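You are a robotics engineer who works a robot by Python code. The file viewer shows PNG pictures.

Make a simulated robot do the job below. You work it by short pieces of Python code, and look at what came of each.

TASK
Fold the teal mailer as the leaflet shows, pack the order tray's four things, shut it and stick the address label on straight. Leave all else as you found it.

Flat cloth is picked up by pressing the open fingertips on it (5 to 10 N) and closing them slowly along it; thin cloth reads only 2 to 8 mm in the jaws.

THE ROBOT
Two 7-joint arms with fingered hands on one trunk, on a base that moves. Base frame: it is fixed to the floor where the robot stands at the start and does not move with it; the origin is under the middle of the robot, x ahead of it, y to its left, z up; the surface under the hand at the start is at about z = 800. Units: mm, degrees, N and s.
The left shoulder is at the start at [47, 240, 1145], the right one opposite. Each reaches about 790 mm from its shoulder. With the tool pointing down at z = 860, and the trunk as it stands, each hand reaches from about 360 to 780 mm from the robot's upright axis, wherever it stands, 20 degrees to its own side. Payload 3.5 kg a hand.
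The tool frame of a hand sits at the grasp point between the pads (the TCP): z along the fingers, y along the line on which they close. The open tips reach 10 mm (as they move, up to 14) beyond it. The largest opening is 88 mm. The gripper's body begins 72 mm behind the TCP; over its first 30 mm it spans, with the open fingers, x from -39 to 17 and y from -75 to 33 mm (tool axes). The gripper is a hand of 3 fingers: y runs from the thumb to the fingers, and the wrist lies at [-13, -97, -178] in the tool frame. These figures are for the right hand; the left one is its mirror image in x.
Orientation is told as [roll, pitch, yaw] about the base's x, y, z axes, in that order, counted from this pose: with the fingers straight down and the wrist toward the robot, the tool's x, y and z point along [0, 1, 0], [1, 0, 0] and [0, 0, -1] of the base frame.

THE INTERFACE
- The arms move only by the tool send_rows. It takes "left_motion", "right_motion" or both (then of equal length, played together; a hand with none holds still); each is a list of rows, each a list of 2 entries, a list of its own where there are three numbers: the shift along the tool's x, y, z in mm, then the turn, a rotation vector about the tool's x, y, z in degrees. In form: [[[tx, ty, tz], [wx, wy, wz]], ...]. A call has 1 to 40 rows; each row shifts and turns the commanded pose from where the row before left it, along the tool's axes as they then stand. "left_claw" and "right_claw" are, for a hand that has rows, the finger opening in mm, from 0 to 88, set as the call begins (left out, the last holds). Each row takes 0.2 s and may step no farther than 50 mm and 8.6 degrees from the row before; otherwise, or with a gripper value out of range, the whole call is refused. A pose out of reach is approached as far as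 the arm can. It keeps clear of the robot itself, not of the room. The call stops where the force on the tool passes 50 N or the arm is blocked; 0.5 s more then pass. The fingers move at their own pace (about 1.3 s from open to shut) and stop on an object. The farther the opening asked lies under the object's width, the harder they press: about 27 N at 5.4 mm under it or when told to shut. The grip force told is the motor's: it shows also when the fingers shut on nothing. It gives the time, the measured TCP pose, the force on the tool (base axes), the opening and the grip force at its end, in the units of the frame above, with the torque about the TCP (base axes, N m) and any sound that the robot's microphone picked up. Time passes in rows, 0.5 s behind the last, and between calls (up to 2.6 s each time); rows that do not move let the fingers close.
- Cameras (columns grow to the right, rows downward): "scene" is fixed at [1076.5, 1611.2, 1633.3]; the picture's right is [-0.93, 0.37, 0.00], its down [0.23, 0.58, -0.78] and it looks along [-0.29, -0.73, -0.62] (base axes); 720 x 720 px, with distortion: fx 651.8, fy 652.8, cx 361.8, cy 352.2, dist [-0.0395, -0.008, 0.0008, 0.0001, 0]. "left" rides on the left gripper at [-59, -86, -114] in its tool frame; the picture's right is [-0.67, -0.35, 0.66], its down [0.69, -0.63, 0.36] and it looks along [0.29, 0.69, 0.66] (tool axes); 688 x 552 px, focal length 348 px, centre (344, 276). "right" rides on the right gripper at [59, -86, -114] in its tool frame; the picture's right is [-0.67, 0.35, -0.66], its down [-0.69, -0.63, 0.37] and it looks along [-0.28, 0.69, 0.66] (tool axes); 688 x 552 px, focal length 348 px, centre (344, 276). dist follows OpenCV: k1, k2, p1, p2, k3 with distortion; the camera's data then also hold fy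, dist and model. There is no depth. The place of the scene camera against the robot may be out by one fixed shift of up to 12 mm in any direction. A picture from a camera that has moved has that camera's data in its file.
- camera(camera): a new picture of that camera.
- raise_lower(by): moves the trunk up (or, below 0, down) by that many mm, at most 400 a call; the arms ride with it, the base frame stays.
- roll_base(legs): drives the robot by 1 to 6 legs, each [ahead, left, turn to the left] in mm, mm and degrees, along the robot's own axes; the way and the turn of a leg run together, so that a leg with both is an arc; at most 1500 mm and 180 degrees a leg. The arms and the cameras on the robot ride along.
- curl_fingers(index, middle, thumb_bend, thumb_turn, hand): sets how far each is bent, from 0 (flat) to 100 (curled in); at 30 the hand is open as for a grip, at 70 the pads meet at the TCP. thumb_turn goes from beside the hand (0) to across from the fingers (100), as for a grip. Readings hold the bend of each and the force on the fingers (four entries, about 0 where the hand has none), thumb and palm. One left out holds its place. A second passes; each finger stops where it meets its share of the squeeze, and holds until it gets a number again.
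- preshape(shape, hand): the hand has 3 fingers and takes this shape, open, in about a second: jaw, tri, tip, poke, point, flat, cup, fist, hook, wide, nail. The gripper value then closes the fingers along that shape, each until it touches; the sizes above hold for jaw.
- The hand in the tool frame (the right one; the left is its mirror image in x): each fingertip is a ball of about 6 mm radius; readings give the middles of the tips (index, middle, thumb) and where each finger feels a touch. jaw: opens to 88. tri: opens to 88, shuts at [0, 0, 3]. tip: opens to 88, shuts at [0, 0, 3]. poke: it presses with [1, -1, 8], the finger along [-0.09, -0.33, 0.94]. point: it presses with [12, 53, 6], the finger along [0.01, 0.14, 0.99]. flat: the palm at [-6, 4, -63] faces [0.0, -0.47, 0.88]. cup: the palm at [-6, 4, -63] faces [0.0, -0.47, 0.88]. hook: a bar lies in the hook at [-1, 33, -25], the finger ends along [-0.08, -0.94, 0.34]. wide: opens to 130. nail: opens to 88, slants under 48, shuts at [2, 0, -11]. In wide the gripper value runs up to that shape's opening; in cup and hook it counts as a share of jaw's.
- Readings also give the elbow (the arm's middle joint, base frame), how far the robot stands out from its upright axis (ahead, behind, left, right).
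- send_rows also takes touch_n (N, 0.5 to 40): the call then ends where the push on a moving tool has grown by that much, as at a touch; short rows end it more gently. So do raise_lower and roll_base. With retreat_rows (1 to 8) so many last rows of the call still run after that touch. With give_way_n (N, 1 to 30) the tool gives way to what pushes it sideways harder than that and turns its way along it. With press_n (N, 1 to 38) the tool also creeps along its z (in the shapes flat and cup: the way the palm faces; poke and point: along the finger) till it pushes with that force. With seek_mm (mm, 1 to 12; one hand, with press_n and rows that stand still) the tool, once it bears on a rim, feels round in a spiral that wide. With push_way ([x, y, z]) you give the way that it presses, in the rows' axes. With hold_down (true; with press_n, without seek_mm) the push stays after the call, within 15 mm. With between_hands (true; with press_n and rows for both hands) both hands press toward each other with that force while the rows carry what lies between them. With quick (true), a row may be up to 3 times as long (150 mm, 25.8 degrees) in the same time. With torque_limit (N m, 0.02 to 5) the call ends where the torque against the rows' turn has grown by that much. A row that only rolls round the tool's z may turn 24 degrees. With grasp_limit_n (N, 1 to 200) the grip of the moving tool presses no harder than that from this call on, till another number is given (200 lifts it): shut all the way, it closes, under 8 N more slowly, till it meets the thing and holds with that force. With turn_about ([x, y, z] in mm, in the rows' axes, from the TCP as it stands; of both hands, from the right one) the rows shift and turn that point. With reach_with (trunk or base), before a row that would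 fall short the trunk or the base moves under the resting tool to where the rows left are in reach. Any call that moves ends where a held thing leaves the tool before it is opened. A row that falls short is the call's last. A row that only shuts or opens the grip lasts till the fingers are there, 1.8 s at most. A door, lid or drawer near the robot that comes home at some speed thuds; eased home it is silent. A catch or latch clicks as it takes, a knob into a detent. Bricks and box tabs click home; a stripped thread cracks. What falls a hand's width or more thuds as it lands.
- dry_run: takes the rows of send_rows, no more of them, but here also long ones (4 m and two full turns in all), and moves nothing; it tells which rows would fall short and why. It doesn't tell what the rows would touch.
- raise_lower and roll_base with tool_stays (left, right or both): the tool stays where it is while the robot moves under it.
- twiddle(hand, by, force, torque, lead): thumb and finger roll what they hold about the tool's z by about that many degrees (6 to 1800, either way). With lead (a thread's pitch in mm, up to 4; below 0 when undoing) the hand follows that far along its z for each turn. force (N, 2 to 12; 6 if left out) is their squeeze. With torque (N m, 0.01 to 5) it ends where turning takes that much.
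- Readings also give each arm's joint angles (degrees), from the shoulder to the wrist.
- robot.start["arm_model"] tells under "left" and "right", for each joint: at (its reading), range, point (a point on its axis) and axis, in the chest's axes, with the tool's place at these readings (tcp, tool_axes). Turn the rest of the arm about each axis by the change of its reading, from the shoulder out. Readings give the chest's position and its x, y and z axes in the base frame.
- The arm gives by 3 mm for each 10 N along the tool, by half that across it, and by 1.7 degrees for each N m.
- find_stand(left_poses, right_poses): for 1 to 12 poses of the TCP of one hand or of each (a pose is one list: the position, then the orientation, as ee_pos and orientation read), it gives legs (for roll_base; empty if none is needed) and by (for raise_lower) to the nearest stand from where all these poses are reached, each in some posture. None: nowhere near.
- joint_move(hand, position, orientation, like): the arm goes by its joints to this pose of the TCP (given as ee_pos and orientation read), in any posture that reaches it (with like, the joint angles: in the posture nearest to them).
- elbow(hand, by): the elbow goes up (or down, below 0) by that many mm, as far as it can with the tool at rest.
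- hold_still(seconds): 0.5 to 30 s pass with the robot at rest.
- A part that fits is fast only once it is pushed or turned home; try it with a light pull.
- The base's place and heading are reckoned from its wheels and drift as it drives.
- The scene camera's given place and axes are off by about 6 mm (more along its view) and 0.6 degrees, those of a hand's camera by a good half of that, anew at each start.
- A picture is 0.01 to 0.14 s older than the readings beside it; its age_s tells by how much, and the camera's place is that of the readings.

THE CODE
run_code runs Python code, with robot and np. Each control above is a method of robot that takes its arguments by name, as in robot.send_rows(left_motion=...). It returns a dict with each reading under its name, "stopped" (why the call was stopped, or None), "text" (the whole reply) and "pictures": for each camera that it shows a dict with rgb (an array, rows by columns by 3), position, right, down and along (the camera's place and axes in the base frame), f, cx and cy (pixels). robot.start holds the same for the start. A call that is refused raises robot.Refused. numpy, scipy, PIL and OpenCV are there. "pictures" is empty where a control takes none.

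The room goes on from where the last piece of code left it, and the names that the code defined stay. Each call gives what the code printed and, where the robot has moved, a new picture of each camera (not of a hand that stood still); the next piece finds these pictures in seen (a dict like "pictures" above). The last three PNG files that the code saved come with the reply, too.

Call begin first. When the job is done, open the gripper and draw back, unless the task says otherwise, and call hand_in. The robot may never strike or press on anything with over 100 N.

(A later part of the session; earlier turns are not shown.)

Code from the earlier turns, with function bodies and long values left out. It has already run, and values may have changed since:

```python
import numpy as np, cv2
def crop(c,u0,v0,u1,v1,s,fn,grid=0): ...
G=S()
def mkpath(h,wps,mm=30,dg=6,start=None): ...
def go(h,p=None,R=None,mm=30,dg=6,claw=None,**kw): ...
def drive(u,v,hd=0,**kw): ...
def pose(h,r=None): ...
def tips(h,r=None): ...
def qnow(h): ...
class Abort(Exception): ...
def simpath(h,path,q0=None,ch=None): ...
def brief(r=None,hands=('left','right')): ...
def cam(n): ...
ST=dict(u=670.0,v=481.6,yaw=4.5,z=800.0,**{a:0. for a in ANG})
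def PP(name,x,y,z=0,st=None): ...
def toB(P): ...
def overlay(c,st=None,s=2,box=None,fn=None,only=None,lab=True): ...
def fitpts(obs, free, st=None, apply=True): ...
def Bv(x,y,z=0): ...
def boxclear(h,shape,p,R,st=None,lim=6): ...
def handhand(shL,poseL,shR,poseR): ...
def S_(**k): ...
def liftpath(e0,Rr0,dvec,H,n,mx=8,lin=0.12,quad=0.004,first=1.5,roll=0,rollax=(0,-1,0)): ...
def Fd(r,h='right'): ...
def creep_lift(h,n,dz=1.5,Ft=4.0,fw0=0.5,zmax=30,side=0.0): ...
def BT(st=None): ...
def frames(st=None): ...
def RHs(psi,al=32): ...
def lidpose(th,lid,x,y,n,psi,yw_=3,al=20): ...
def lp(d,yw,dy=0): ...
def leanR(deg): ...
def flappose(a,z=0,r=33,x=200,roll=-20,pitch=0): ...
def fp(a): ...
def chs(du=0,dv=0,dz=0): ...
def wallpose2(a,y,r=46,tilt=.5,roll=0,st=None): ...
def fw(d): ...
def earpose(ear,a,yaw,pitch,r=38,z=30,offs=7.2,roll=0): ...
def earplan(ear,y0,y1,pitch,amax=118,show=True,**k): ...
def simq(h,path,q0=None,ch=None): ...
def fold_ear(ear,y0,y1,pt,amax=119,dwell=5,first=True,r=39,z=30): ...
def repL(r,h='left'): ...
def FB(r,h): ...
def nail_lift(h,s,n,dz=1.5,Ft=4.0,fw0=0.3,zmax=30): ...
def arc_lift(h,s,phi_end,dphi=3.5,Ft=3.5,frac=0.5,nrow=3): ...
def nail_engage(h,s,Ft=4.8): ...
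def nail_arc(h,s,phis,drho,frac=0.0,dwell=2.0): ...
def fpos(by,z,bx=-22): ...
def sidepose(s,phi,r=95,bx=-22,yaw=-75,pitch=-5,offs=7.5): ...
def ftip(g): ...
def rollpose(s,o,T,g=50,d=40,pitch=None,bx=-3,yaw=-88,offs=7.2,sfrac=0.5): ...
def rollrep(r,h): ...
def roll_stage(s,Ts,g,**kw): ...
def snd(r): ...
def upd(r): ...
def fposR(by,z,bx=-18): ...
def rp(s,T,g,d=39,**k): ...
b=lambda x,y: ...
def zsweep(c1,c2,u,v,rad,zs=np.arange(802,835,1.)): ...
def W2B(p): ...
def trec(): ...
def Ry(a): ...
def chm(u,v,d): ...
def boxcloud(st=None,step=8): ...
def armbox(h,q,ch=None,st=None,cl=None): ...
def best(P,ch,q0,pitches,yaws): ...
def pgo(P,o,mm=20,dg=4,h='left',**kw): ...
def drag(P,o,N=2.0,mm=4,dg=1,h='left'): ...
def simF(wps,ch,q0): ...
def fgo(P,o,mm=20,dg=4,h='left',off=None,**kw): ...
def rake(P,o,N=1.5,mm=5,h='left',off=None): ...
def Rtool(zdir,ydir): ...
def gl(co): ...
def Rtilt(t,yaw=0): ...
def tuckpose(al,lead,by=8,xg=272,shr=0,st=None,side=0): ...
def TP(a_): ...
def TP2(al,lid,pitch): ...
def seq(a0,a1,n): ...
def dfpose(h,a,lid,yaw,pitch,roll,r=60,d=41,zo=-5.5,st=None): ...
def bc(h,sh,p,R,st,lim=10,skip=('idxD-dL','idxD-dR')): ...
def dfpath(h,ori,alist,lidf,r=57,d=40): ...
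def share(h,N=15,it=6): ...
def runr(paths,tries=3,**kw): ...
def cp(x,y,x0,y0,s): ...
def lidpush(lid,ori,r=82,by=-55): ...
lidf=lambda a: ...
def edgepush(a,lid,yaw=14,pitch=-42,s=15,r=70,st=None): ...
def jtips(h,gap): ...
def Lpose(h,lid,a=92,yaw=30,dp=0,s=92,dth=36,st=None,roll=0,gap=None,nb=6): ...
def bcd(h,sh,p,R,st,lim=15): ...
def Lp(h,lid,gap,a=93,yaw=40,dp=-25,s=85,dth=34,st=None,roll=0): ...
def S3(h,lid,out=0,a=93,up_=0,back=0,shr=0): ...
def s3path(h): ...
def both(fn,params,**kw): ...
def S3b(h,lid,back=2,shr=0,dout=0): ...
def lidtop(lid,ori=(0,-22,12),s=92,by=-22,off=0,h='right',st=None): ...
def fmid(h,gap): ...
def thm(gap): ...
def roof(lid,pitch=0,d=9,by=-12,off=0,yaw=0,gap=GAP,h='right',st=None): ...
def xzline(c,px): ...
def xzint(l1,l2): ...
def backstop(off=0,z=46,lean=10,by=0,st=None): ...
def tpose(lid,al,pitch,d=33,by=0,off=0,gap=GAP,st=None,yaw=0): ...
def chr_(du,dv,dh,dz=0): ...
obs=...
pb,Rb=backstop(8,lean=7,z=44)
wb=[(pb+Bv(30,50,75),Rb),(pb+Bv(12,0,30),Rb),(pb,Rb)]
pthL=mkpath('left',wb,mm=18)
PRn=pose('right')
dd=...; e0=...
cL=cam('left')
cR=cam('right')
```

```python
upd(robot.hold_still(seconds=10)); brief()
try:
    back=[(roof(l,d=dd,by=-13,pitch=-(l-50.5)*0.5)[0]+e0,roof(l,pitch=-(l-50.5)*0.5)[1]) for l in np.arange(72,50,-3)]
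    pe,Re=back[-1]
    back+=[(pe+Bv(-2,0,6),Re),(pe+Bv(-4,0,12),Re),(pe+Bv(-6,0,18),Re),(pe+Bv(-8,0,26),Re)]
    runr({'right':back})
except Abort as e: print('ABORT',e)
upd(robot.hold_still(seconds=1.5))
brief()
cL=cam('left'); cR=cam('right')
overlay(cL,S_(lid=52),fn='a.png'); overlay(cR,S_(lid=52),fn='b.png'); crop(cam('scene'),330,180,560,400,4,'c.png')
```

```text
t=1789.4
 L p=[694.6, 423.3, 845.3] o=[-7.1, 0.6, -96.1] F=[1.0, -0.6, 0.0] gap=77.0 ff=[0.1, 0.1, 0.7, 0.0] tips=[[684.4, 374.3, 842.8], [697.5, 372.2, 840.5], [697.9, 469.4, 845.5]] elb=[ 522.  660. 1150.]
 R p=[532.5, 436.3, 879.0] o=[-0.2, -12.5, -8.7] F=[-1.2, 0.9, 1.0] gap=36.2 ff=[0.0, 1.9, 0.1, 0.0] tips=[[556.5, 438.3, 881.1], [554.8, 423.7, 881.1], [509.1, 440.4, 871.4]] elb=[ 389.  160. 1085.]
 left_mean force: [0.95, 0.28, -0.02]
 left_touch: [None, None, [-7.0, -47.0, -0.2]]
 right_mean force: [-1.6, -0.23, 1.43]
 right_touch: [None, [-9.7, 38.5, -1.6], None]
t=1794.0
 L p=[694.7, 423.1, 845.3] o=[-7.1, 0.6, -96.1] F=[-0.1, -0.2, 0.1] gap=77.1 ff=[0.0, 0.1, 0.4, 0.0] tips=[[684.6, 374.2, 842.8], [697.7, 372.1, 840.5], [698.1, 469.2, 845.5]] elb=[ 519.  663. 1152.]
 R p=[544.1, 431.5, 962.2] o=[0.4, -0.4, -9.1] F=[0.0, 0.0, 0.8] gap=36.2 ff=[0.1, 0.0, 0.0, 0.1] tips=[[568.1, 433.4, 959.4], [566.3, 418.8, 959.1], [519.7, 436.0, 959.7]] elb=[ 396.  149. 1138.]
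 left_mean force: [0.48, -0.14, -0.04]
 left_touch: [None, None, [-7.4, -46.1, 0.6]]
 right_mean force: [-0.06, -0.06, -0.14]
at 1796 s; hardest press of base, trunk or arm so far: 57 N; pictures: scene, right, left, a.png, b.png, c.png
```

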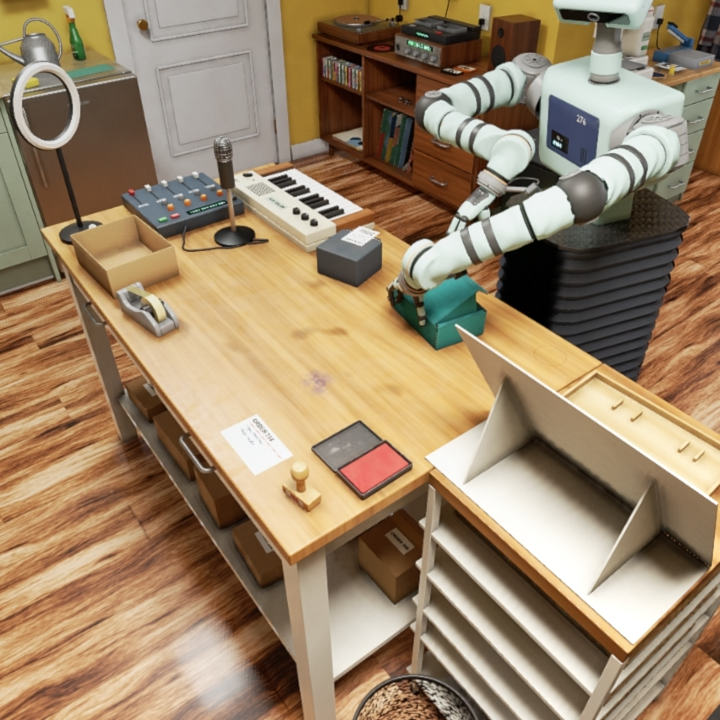

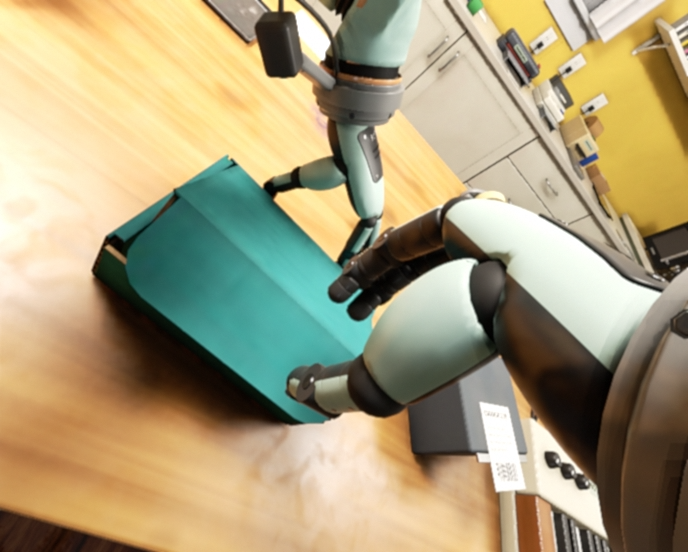

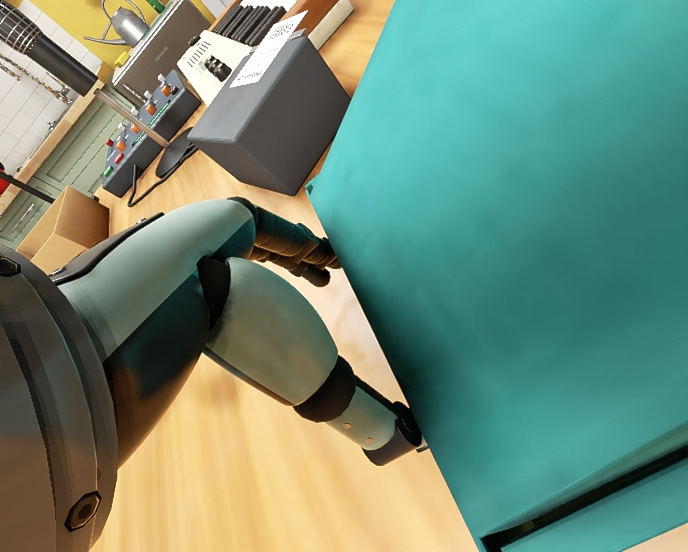

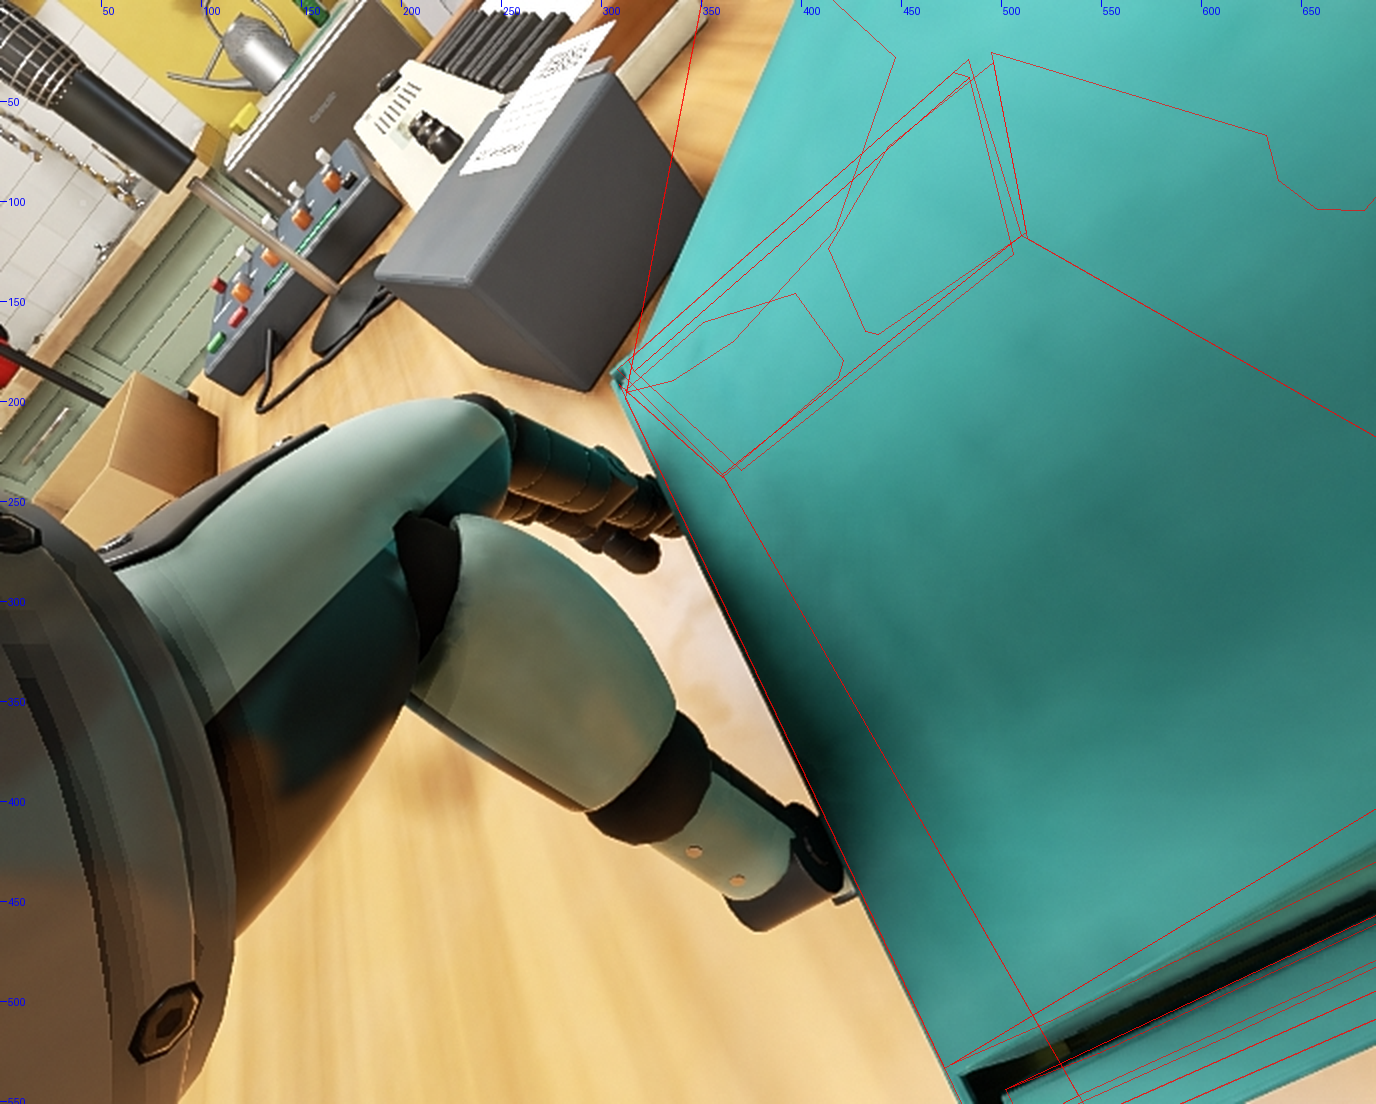

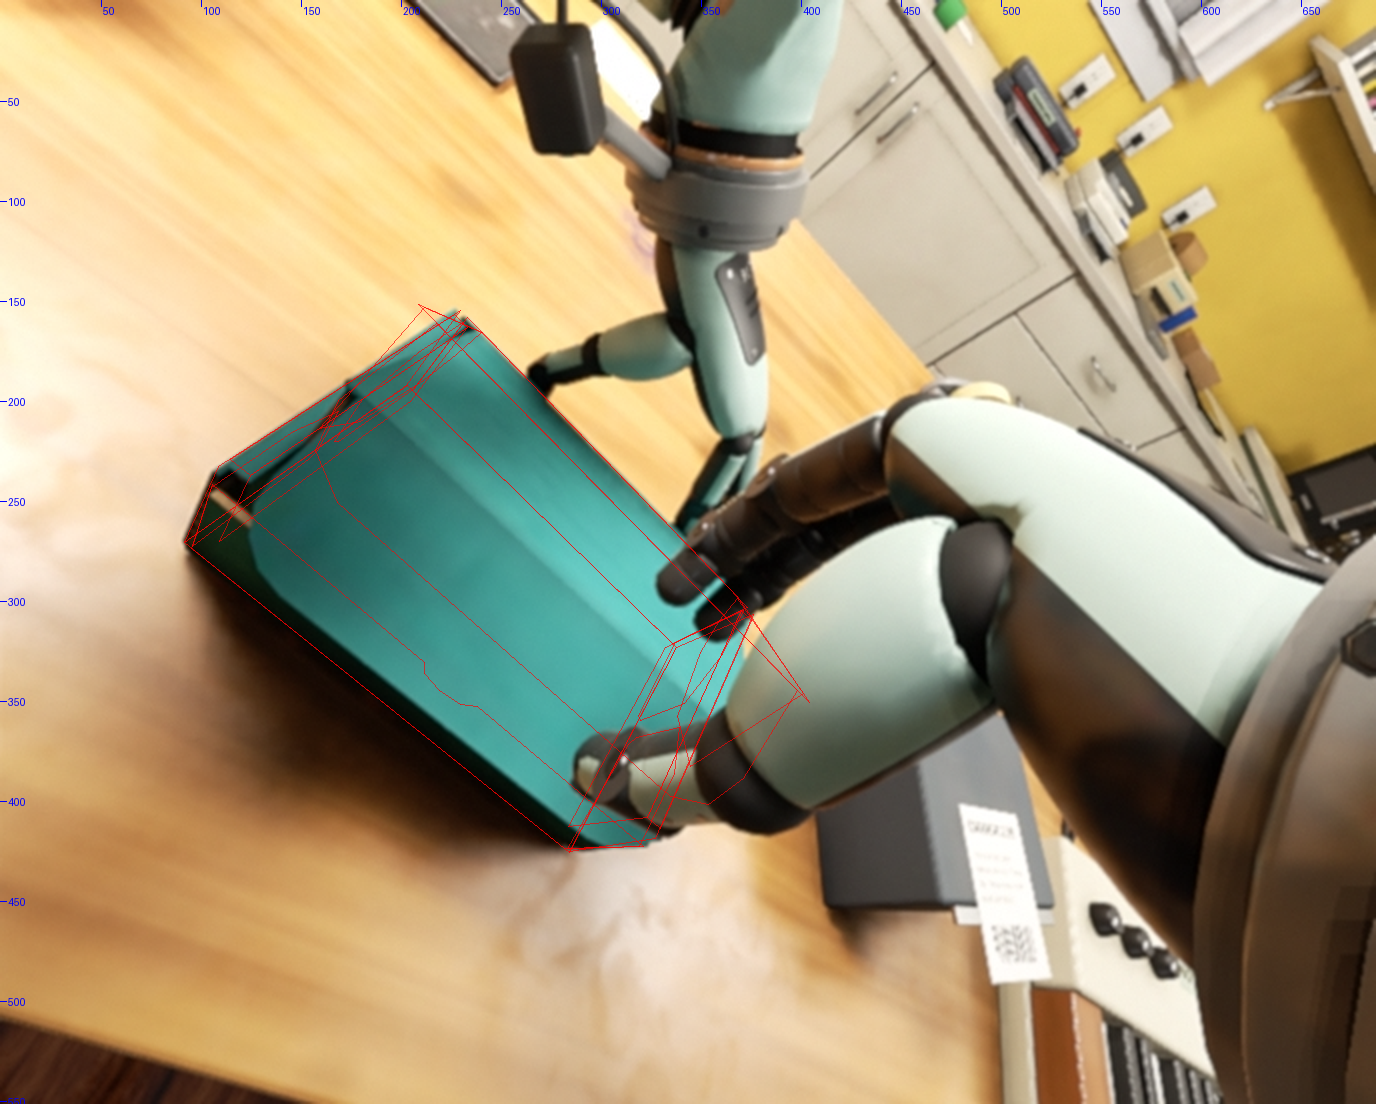

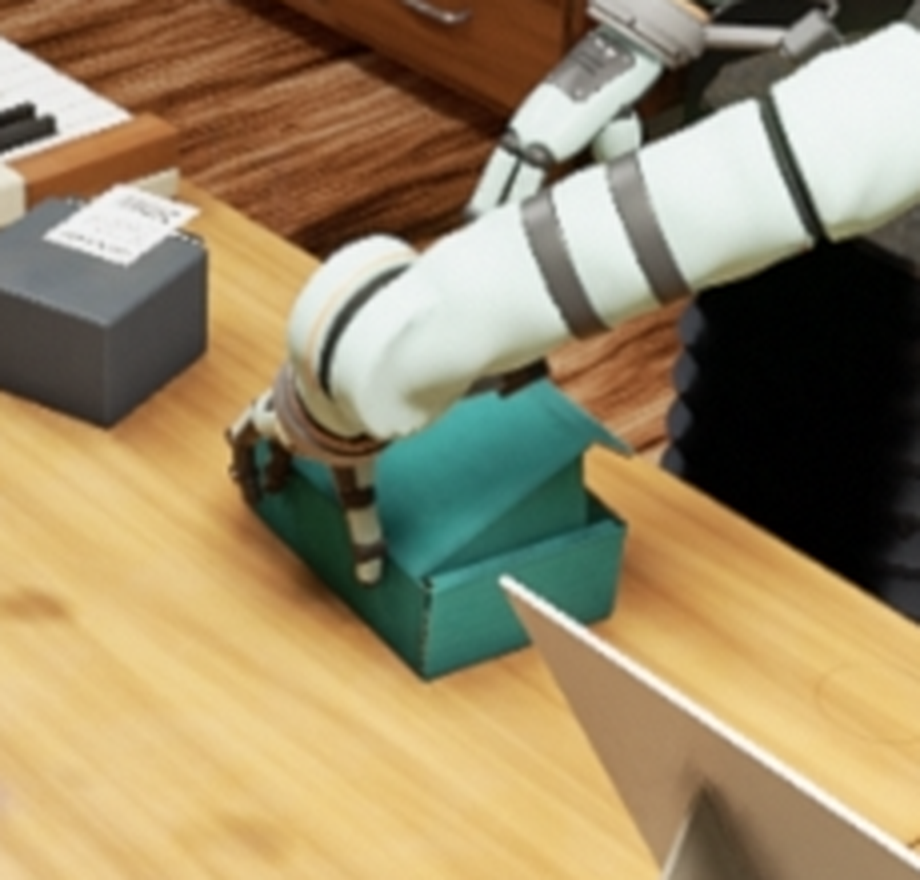

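```python
obs=[(cR,'base',-60.5,94,93,272),(cR,'lid',232.5,84,174,190),(cR,'tuck',284.5,59,143,299),(cR,'tuck',284.5,-59,287,418),(cR,'F',-118.5,94,106,245)]
print(fitpts(obs,['lid','tuck','u','v'],apply=False))
print(fitpts(obs,['lid','tuck'],apply=True)); cl=boxcloud(ST)
overlay(cR,ST,s=3,box=(70,130,400,450),fn='a.png'); overlay(cL,ST,fn='b.png')
GAP=46
for lid,al in [(ST['lid'],ST['tuck']),(63,70),(61,80),(60,90),(60,96),(66,95),(72,93),(77,88)]:
    for pitch in [-15,-25,-35]:
        p,R,st=tpose(lid,al,pitch,d=35,gap=GAP)
        print(lid,al,pitch,toB(PP('tuck',284.5,0,0,st))[[0,2]].round(1),toB(p+R@thm(GAP))[[0,2]].round(1),boxclear('right','jaw%d'%GAP,p,R,st,9))
```

```text
{'lid': 67.2, 'tuck': 67.9, 'u': 623.8, 'v': 429.8} res [ 1.5  2.9 -1.2  5.  -2.7 -5.   4.3 -0.3 -1.  -2.2]
{'lid': 67.2, 'tuck': 67.9, 'u': 623.8, 'v': 429.8}
{'lid': 67.3, 'tuck': 65.3} res [-1.3 -1.1 -4.9  0.1 -7.7 -9.   1.6 -2.5 -4.3 -7. ]
{'lid': 67.3, 'tuck': 65.3}
67.3 65.3 -15 [-81.5  71.2] [-72.5  86.8] midD-lid:1o idxD-lid:1o idxM-lid:9o thD-tuck:-0o
67.3 65.3 -25 [-81.5  71.2] [-72.5  86.8] idxD-lid:9o midD-lid:9o thD-tuck:-0o
67.3 65.3 -35 [-81.5  71.2] [-72.5  86.8] thD-tuck:-0o
63 70 -15 [-77.3  78.6] [-68.4  94.3] midD-lid:3o idxD-lid:3o thD-tuck:-0o
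63 70 -25 [-77.3  78.6] [-68.4  94.3] thD-tuck:-0o
63 70 -35 [-77.3  78.6] [-68.4  94.3] thD-tuck:-0o
61 80 -15 [-70.2  76.9] [-63.6  93.7] idxD-lid:2o midD-lid:2o idxM-lid:8o thD-tuck:-0o
61 80 -25 [-70.2  76.9] [-63.6  93.7] idxD-lid:8o midD-lid:8o thD-tuck:-0o
61 80 -35 [-70.2  76.9] [-63.6  93.7] thD-tuck:-0o
60 90 -15 [-62.6  73.8] [-58.7  91.4] idxD-lid:1o midD-lid:1o idxM-lid:7o thD-tuck:-0o
60 90 -25 [-62.6  73.8] [-58.7  91.4] idxD-lid:7o midD-lid:7o thD-tuck:-0o
60 90 -35 [-62.6  73.8] [-58.7  91.4] thD-tuck:-0o
60 96 -15 [-57.8  71.2] [-55.8  89.1] idxD-lid:1o midD-lid:1o idxM-lid:6o thD-tuck:-0o
60 96 -25 [-57.8  71.2] [-55.8  89.1] idxD-lid:7o midD-lid:7o thD-tuck:-0o
60 96 -35 [-57.8  71.2] [-55.8  89.1] thD-tuck:-0o
66 95 -15 [-59.5  58.8] [-59.   76.9] midD-lid:-4o idxD-lid:-4o idxM-lid:3o midM-lid:8o thD-tuck:-0o
66 95 -25 [-59.5  58.8] [-59.   76.9] idxD-lid:3o midD-lid:3o idxM-lid:8o thD-tuck:-0o
66 95 -35 [-59.5  58.8] [-59.   76.9] thD-tuck:-0o
72 93 -15 [-60.8  46.6] [-61.5  64.6] thD-F:7i idxD-lid:-5i midD-lid:-5i idxM-lid:0o midM-lid:4o thD-tuck:-0o
72 93 -25 [-60.8  46.6] [-61.5  64.6] thD-F:7i idxD-lid:-1o midD-lid:-1o idxM-lid:6o thD-tuck:-0o
72 93 -35 [-60.8  46.6] [-61.5  64.6] thD-F:7i idxD-lid:6o midD-lid:6o thD-tuck:-0o
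77 88 -15 [-63.8  37. ] [-64.6  55. ] thD-F:1i idxD-lid:-6i midD-lid:-6o idxM-lid:-3o midM-lid:0o thD-tuck:-0o
77 88 -25 [-63.8  37. ] [-64.6  55. ] thD-F:1o midD-lid:-4o idxD-lid:-4o idxM-lid:4o midM-lid:8o thD-tuck:-0o
77 88 -35 [-63.8  37. ] [-64.6  55. ] thD-F:1o idxD-lid:3o midD-lid:3o idxM-lid:8o thD-tuck:-0o
at 1796 s; hardest press of base, trunk or arm so far: 57 N; pictures: a.png, b.png
```

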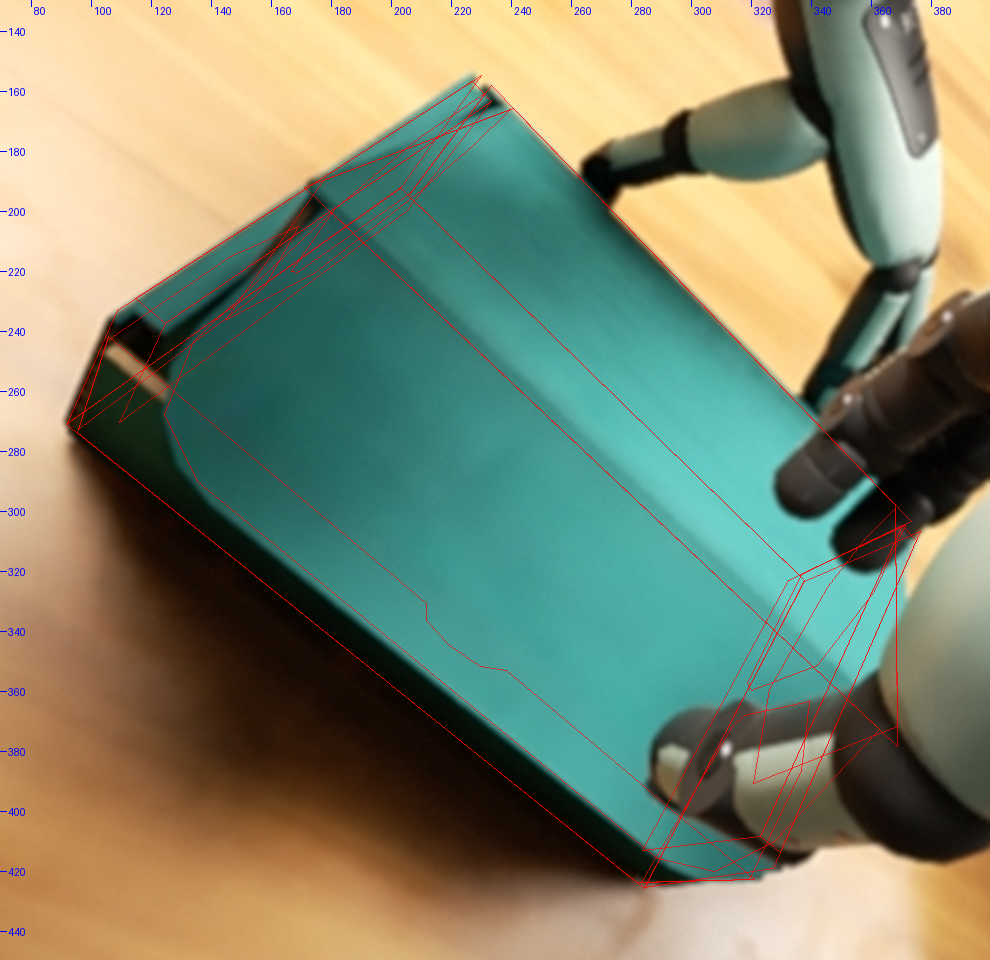

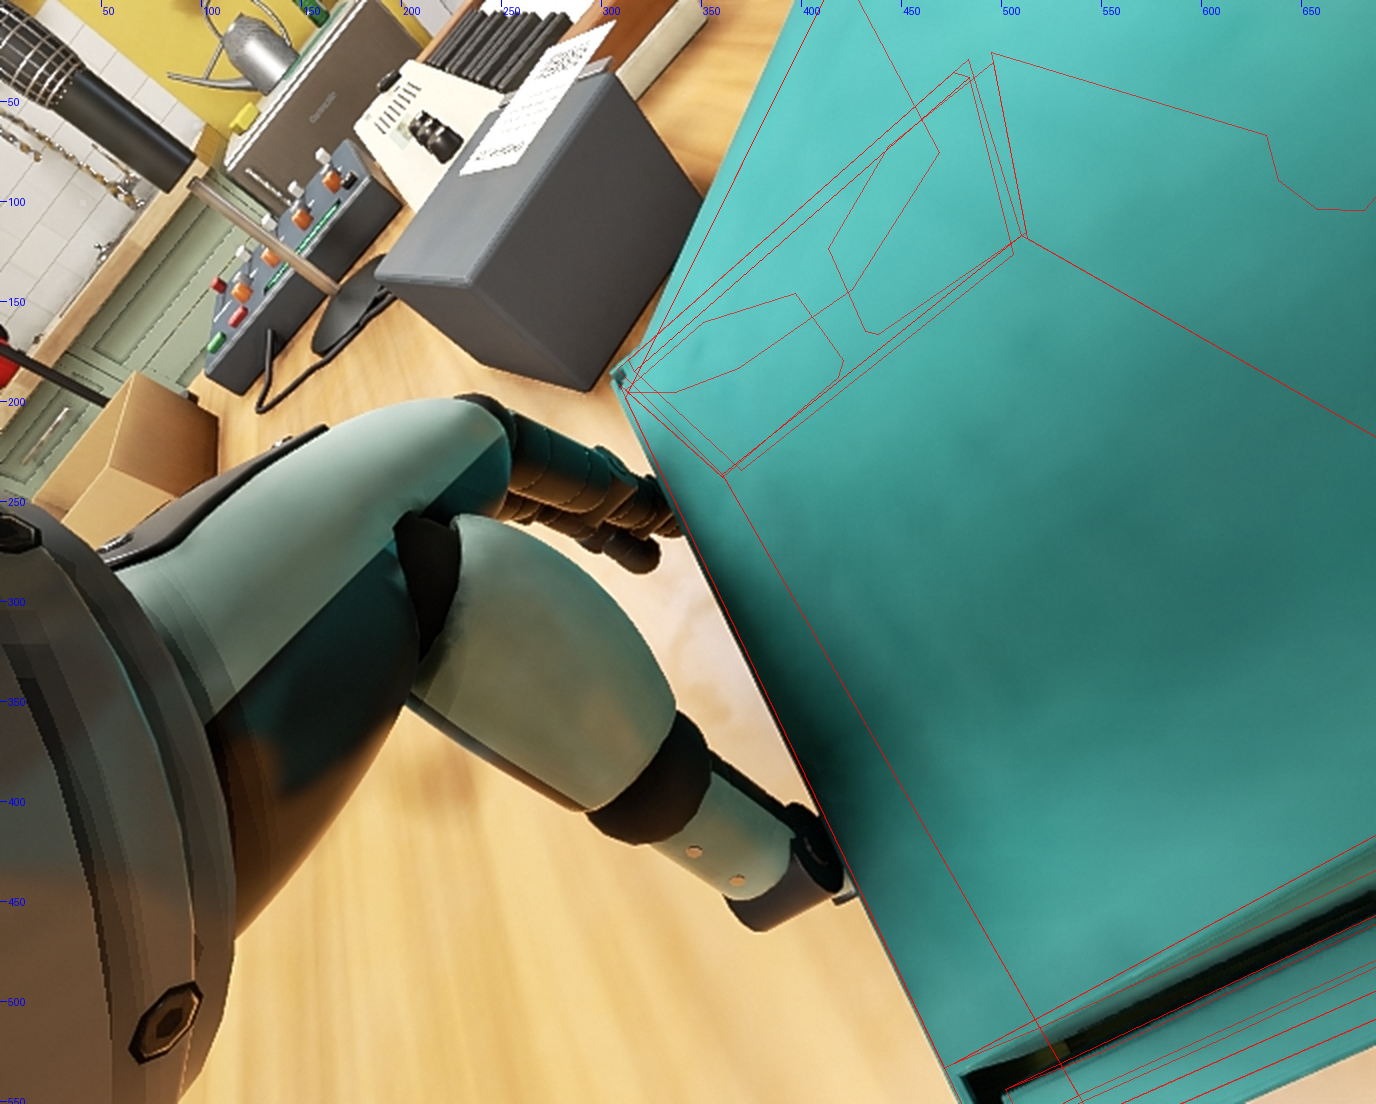

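```python
ST.update(lid=65.8,tuck=60,v=432); cl=boxcloud(ST)
def TPp(l,a,pitch=-25,d=36,off=0): return tpose(l,a,pitch,d=d,gap=GAP,off=off)[:2]
try:
    p,R=TPp(65.8,60,-22,off=14)
    pth=mkpath('right',[(p+Bv(-5,0,15),R),(p,R)],mm=12); print([bc('right','jaw46',a,b_,ST,30) for a,b_ in pth])
    runr({'right':pth},claw={'right':GAP})
    runr({'right':mkpath('right',[TPp(65.8,60,-22,off=1)],mm=3)})
    print(G.last['right_finger forces'],toB(tips('right')[2]).round(1))
    runr({'right':mkpath('right',[TPp(66,63,-22),TPp(66,68,-22),TPp(64.5,76,-23),TPp(62,84,-24)],mm=2.5)})
except Abort as e: print('ABORT',e)
brief(); print(toB(tips('right')[2]).round(1), toB(TPp(62,84,-24)[0]+TPp(62,84,-24)[1]@thm(GAP)).round(1))
cL=cam('left'); cR=cam('right'); st=S_(lid=62,tuck=84)
overlay(cL,st,fn='a.png'); overlay(cR,st,fn='b.png'); crop(cam('scene'),400,240,520,360,7,'c.png')
```

```text
[30, 30, 30, 28.0, 21.0, 14.0]
[0.1, 0.1, 0.0, 0.0, 1.1, 0.0] [-76.6  -1.1  90.6]
t=1804.4
 L p=[695.0, 423.2, 845.5] o=[-7.1, 0.6, -96.1] F=[2.1, 0.7, -0.7] gap=76.8 ff=[1.4, 0.0, 1.1, 0.0] tips=[[685.3, 374.8, 843.7], [697.9, 372.1, 840.7], [699.6, 469.2, 846.4]] elb=[ 523.  661. 1152.]
 R p=[588.2, 437.9, 904.0] o=[-0.3, -23.8, -8.7] F=[-3.1, 0.4, 1.3] gap=46.4 ff=[0.1, 0.1, 3.0, 0.0] tips=[[615.6, 438.6, 912.3], [613.9, 424.1, 912.8], [561.5, 442.1, 888.9]] elb=[ 393.  173. 1101.]
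 left_touch: [[-10.2, 44.1, -11.9], None, [-6.5, -45.5, -1.0]]
 right_touch: [None, None, [-0.4, -27.8, 7.3]]
[-64.5   0.1  88.9] [-63.1   0.   88.9]
at 1806 s; hardest press of base, trunk or arm so far: 57 N; pictures: scene, right, left, a.png, b.png, c.png
```

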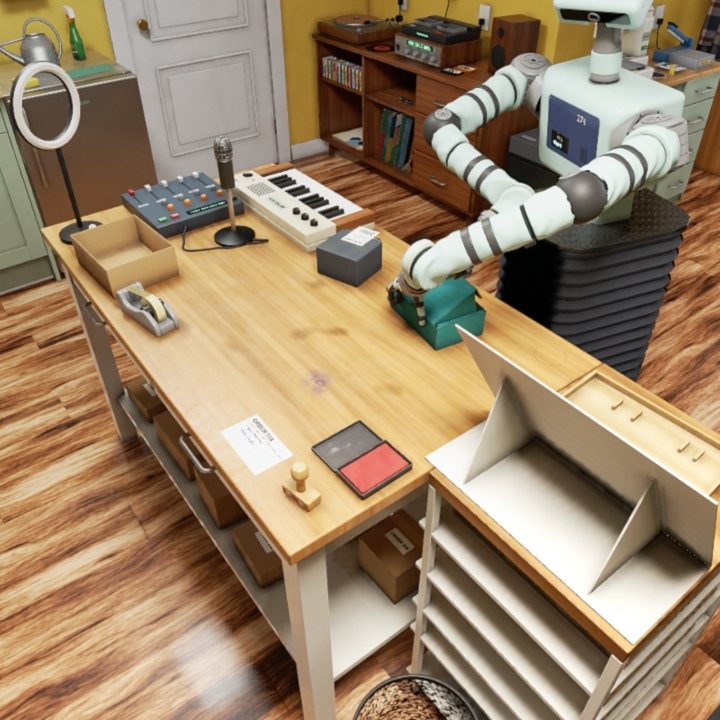

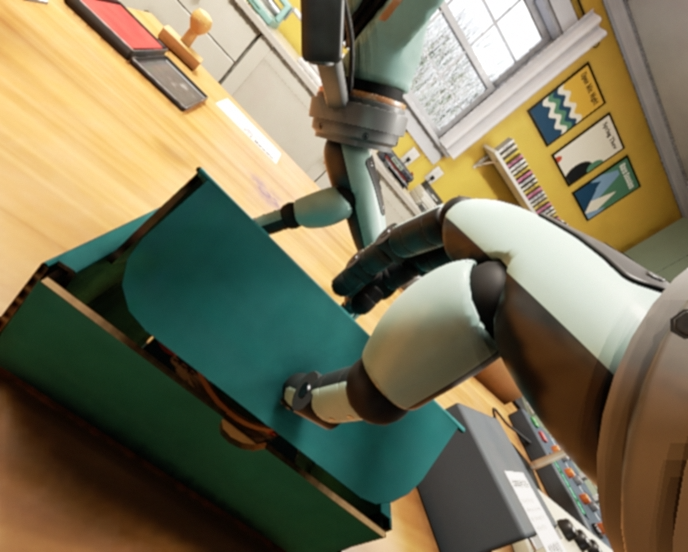

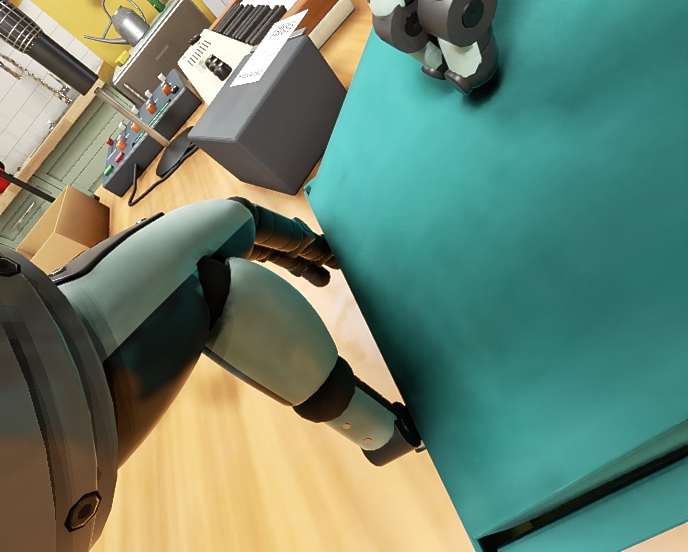

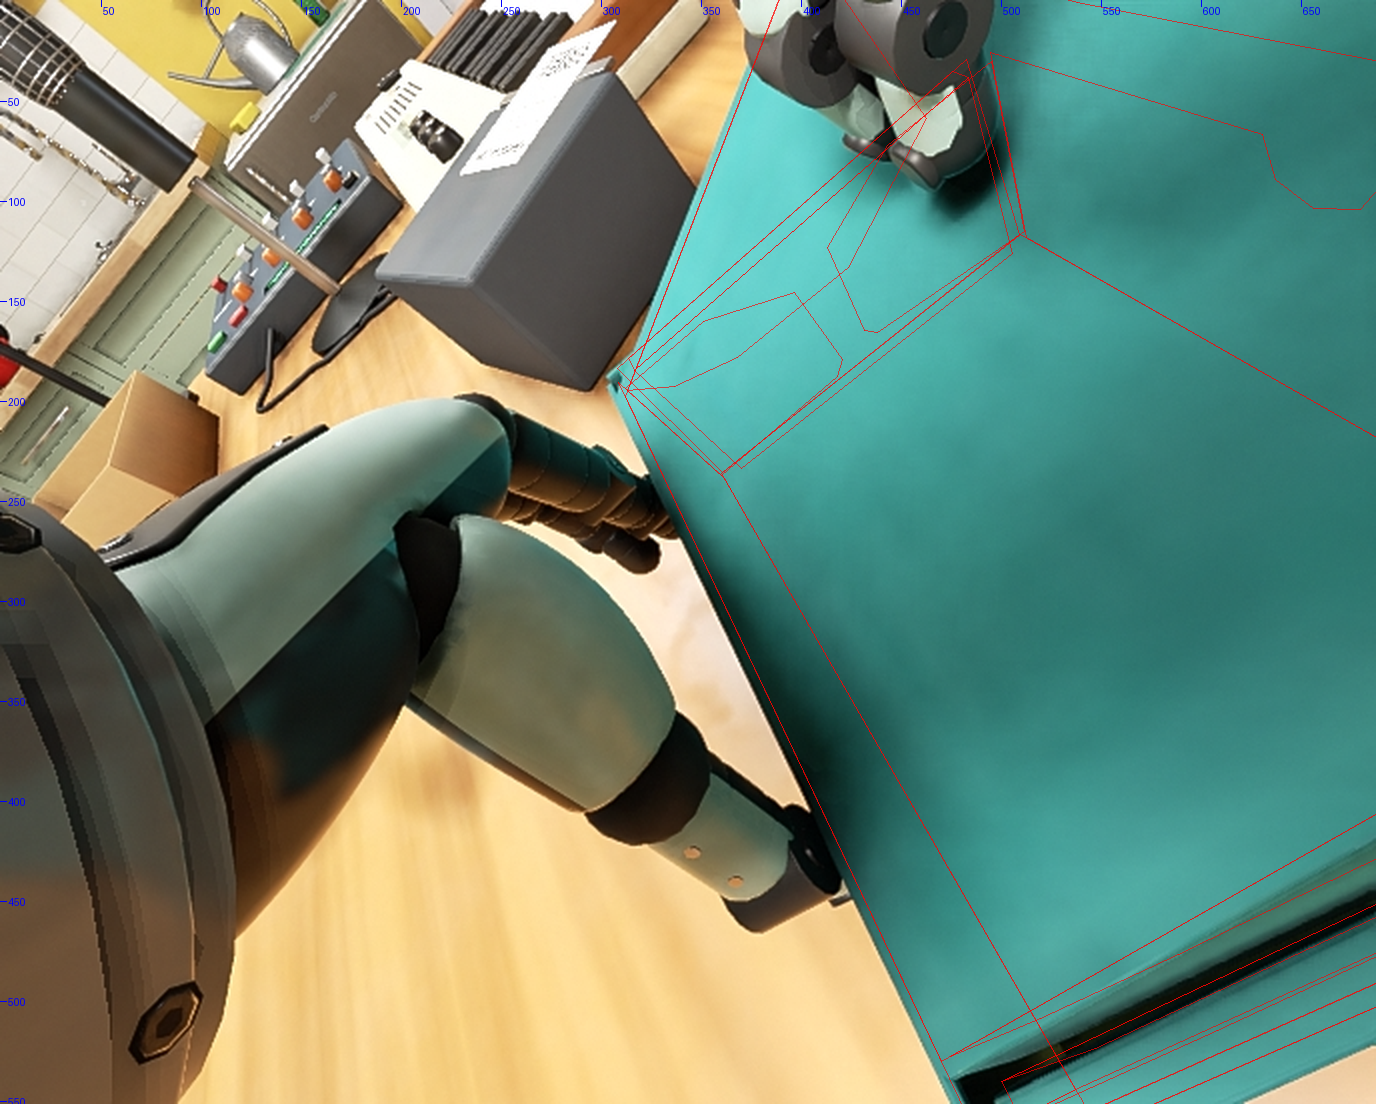

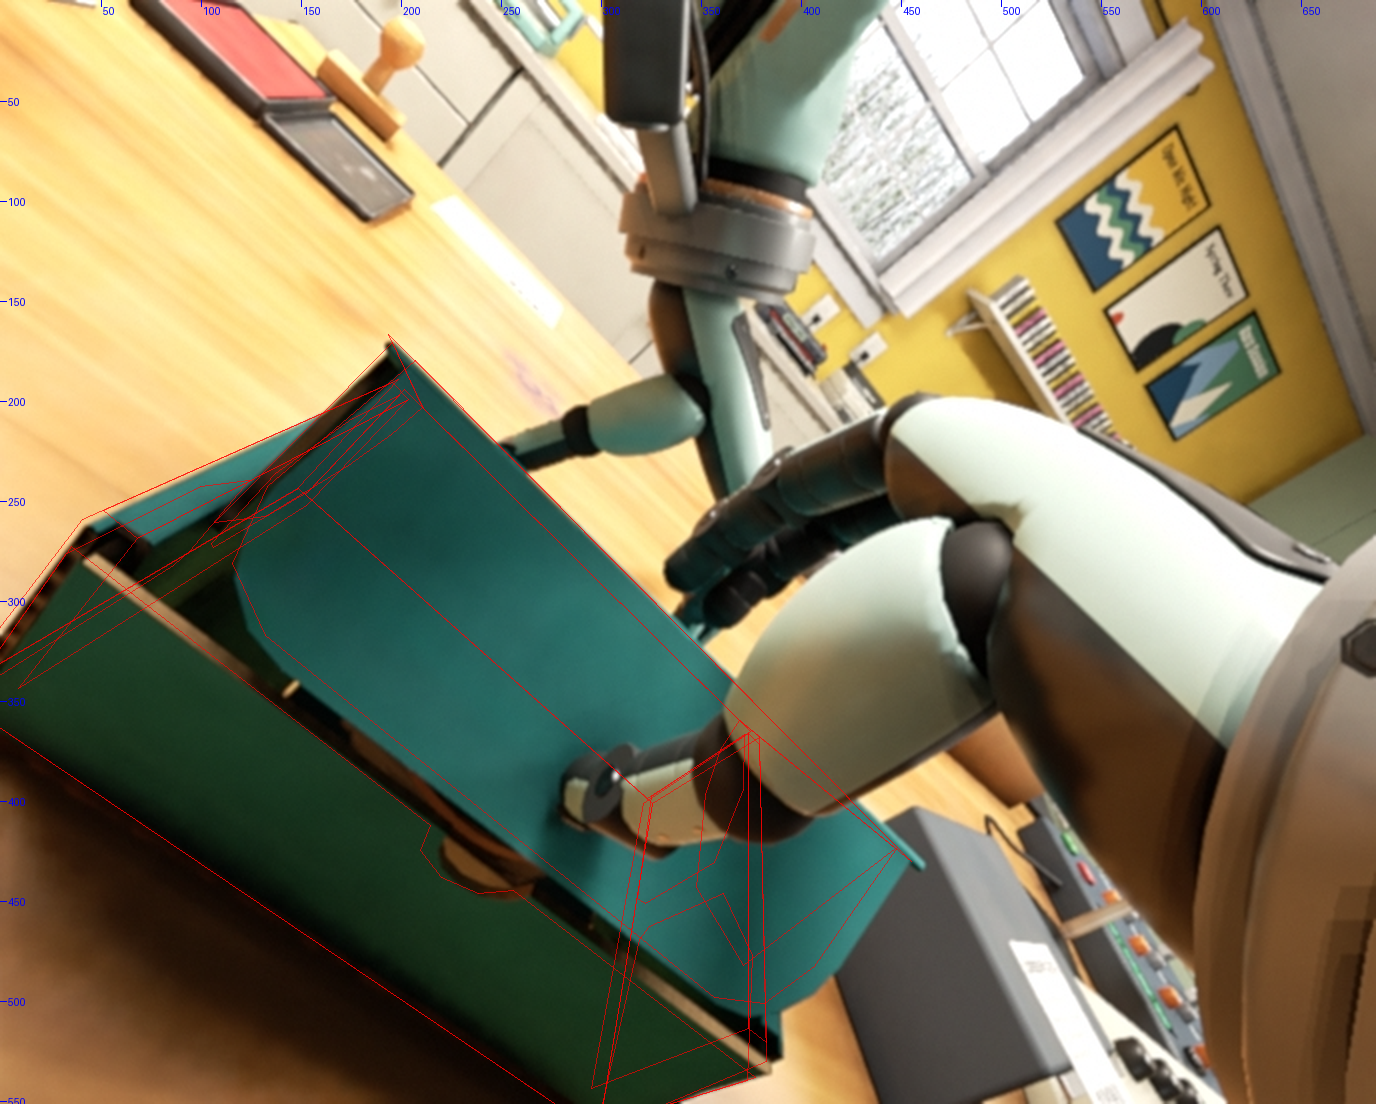

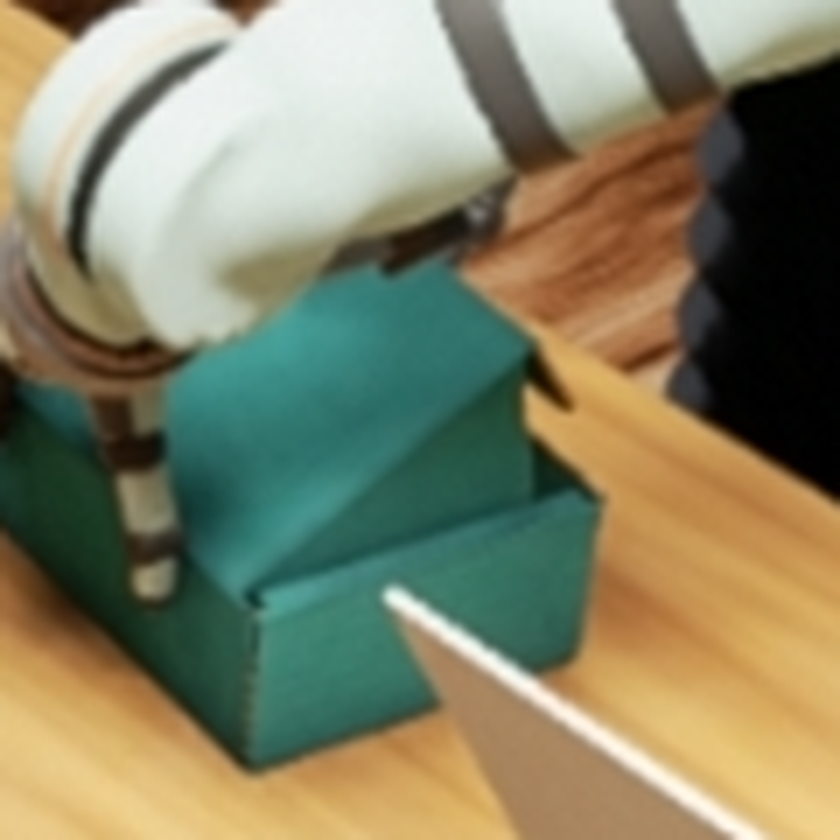

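```python
ST.update(u=ST['u']+1.5,v=430.8)
try:
    runr({'right':mkpath('right',[TPp(61.5,90,-24),TPp(61.5,98,-24),TPp(63,100,-25),TPp(66,100,-26)],mm=2.5)})
except Abort as e: print('ABORT',e)
brief(); print(toB(tips('right')[2]).round(1), toB(TPp(66,100,-26)[0]+TPp(66,100,-26)[1]@thm(GAP)).round(1))
cL=cam('left'); cR=cam('right'); st=S_(lid=66,tuck=97); print(toB(PP('tuck',284.5,0,0,st)))
overlay(cL,st,fn='a.png'); overlay(cR,st,fn='b.png'); crop(cam('scene'),400,240,520,360,7,'c.png')
```

```text
t=1810.8
 L p=[694.9, 421.8, 844.5] o=[-7.0, 0.6, -96.0] F=[4.2, -0.2, -1.0] gap=72.7 ff=[2.1, 0.1, 1.9, 0.0] tips=[[685.4, 382.6, 841.3], [697.9, 370.8, 839.7], [697.8, 466.9, 845.3]] elb=[ 522.  660. 1149.]
 R p=[597.8, 434.2, 889.6] o=[0.2, -25.8, -8.9] F=[-3.2, 1.5, 1.3] gap=44.7 ff=[0.1, 0.1, 4.1, 0.0] tips=[[624.8, 434.9, 898.9], [623.1, 420.4, 899.3], [573.2, 437.8, 875.5]] elb=[ 392.  176. 1096.]
 left_touch: [[-10.9, 40.0, -11.6], None, [-6.9, -46.3, 0.7]]
 right_touch: [None, None, [-0.7, -25.3, 5.3]]
[-53.9  -1.4  75.5] [-56.6   0.   74.4]
[-5.78015880e+01  2.84217094e-14  5.82109931e+01]
at 1812 s; hardest press of base, trunk or arm so far: 57 N; pictures: scene, right, a.png, b.png, c.png
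```

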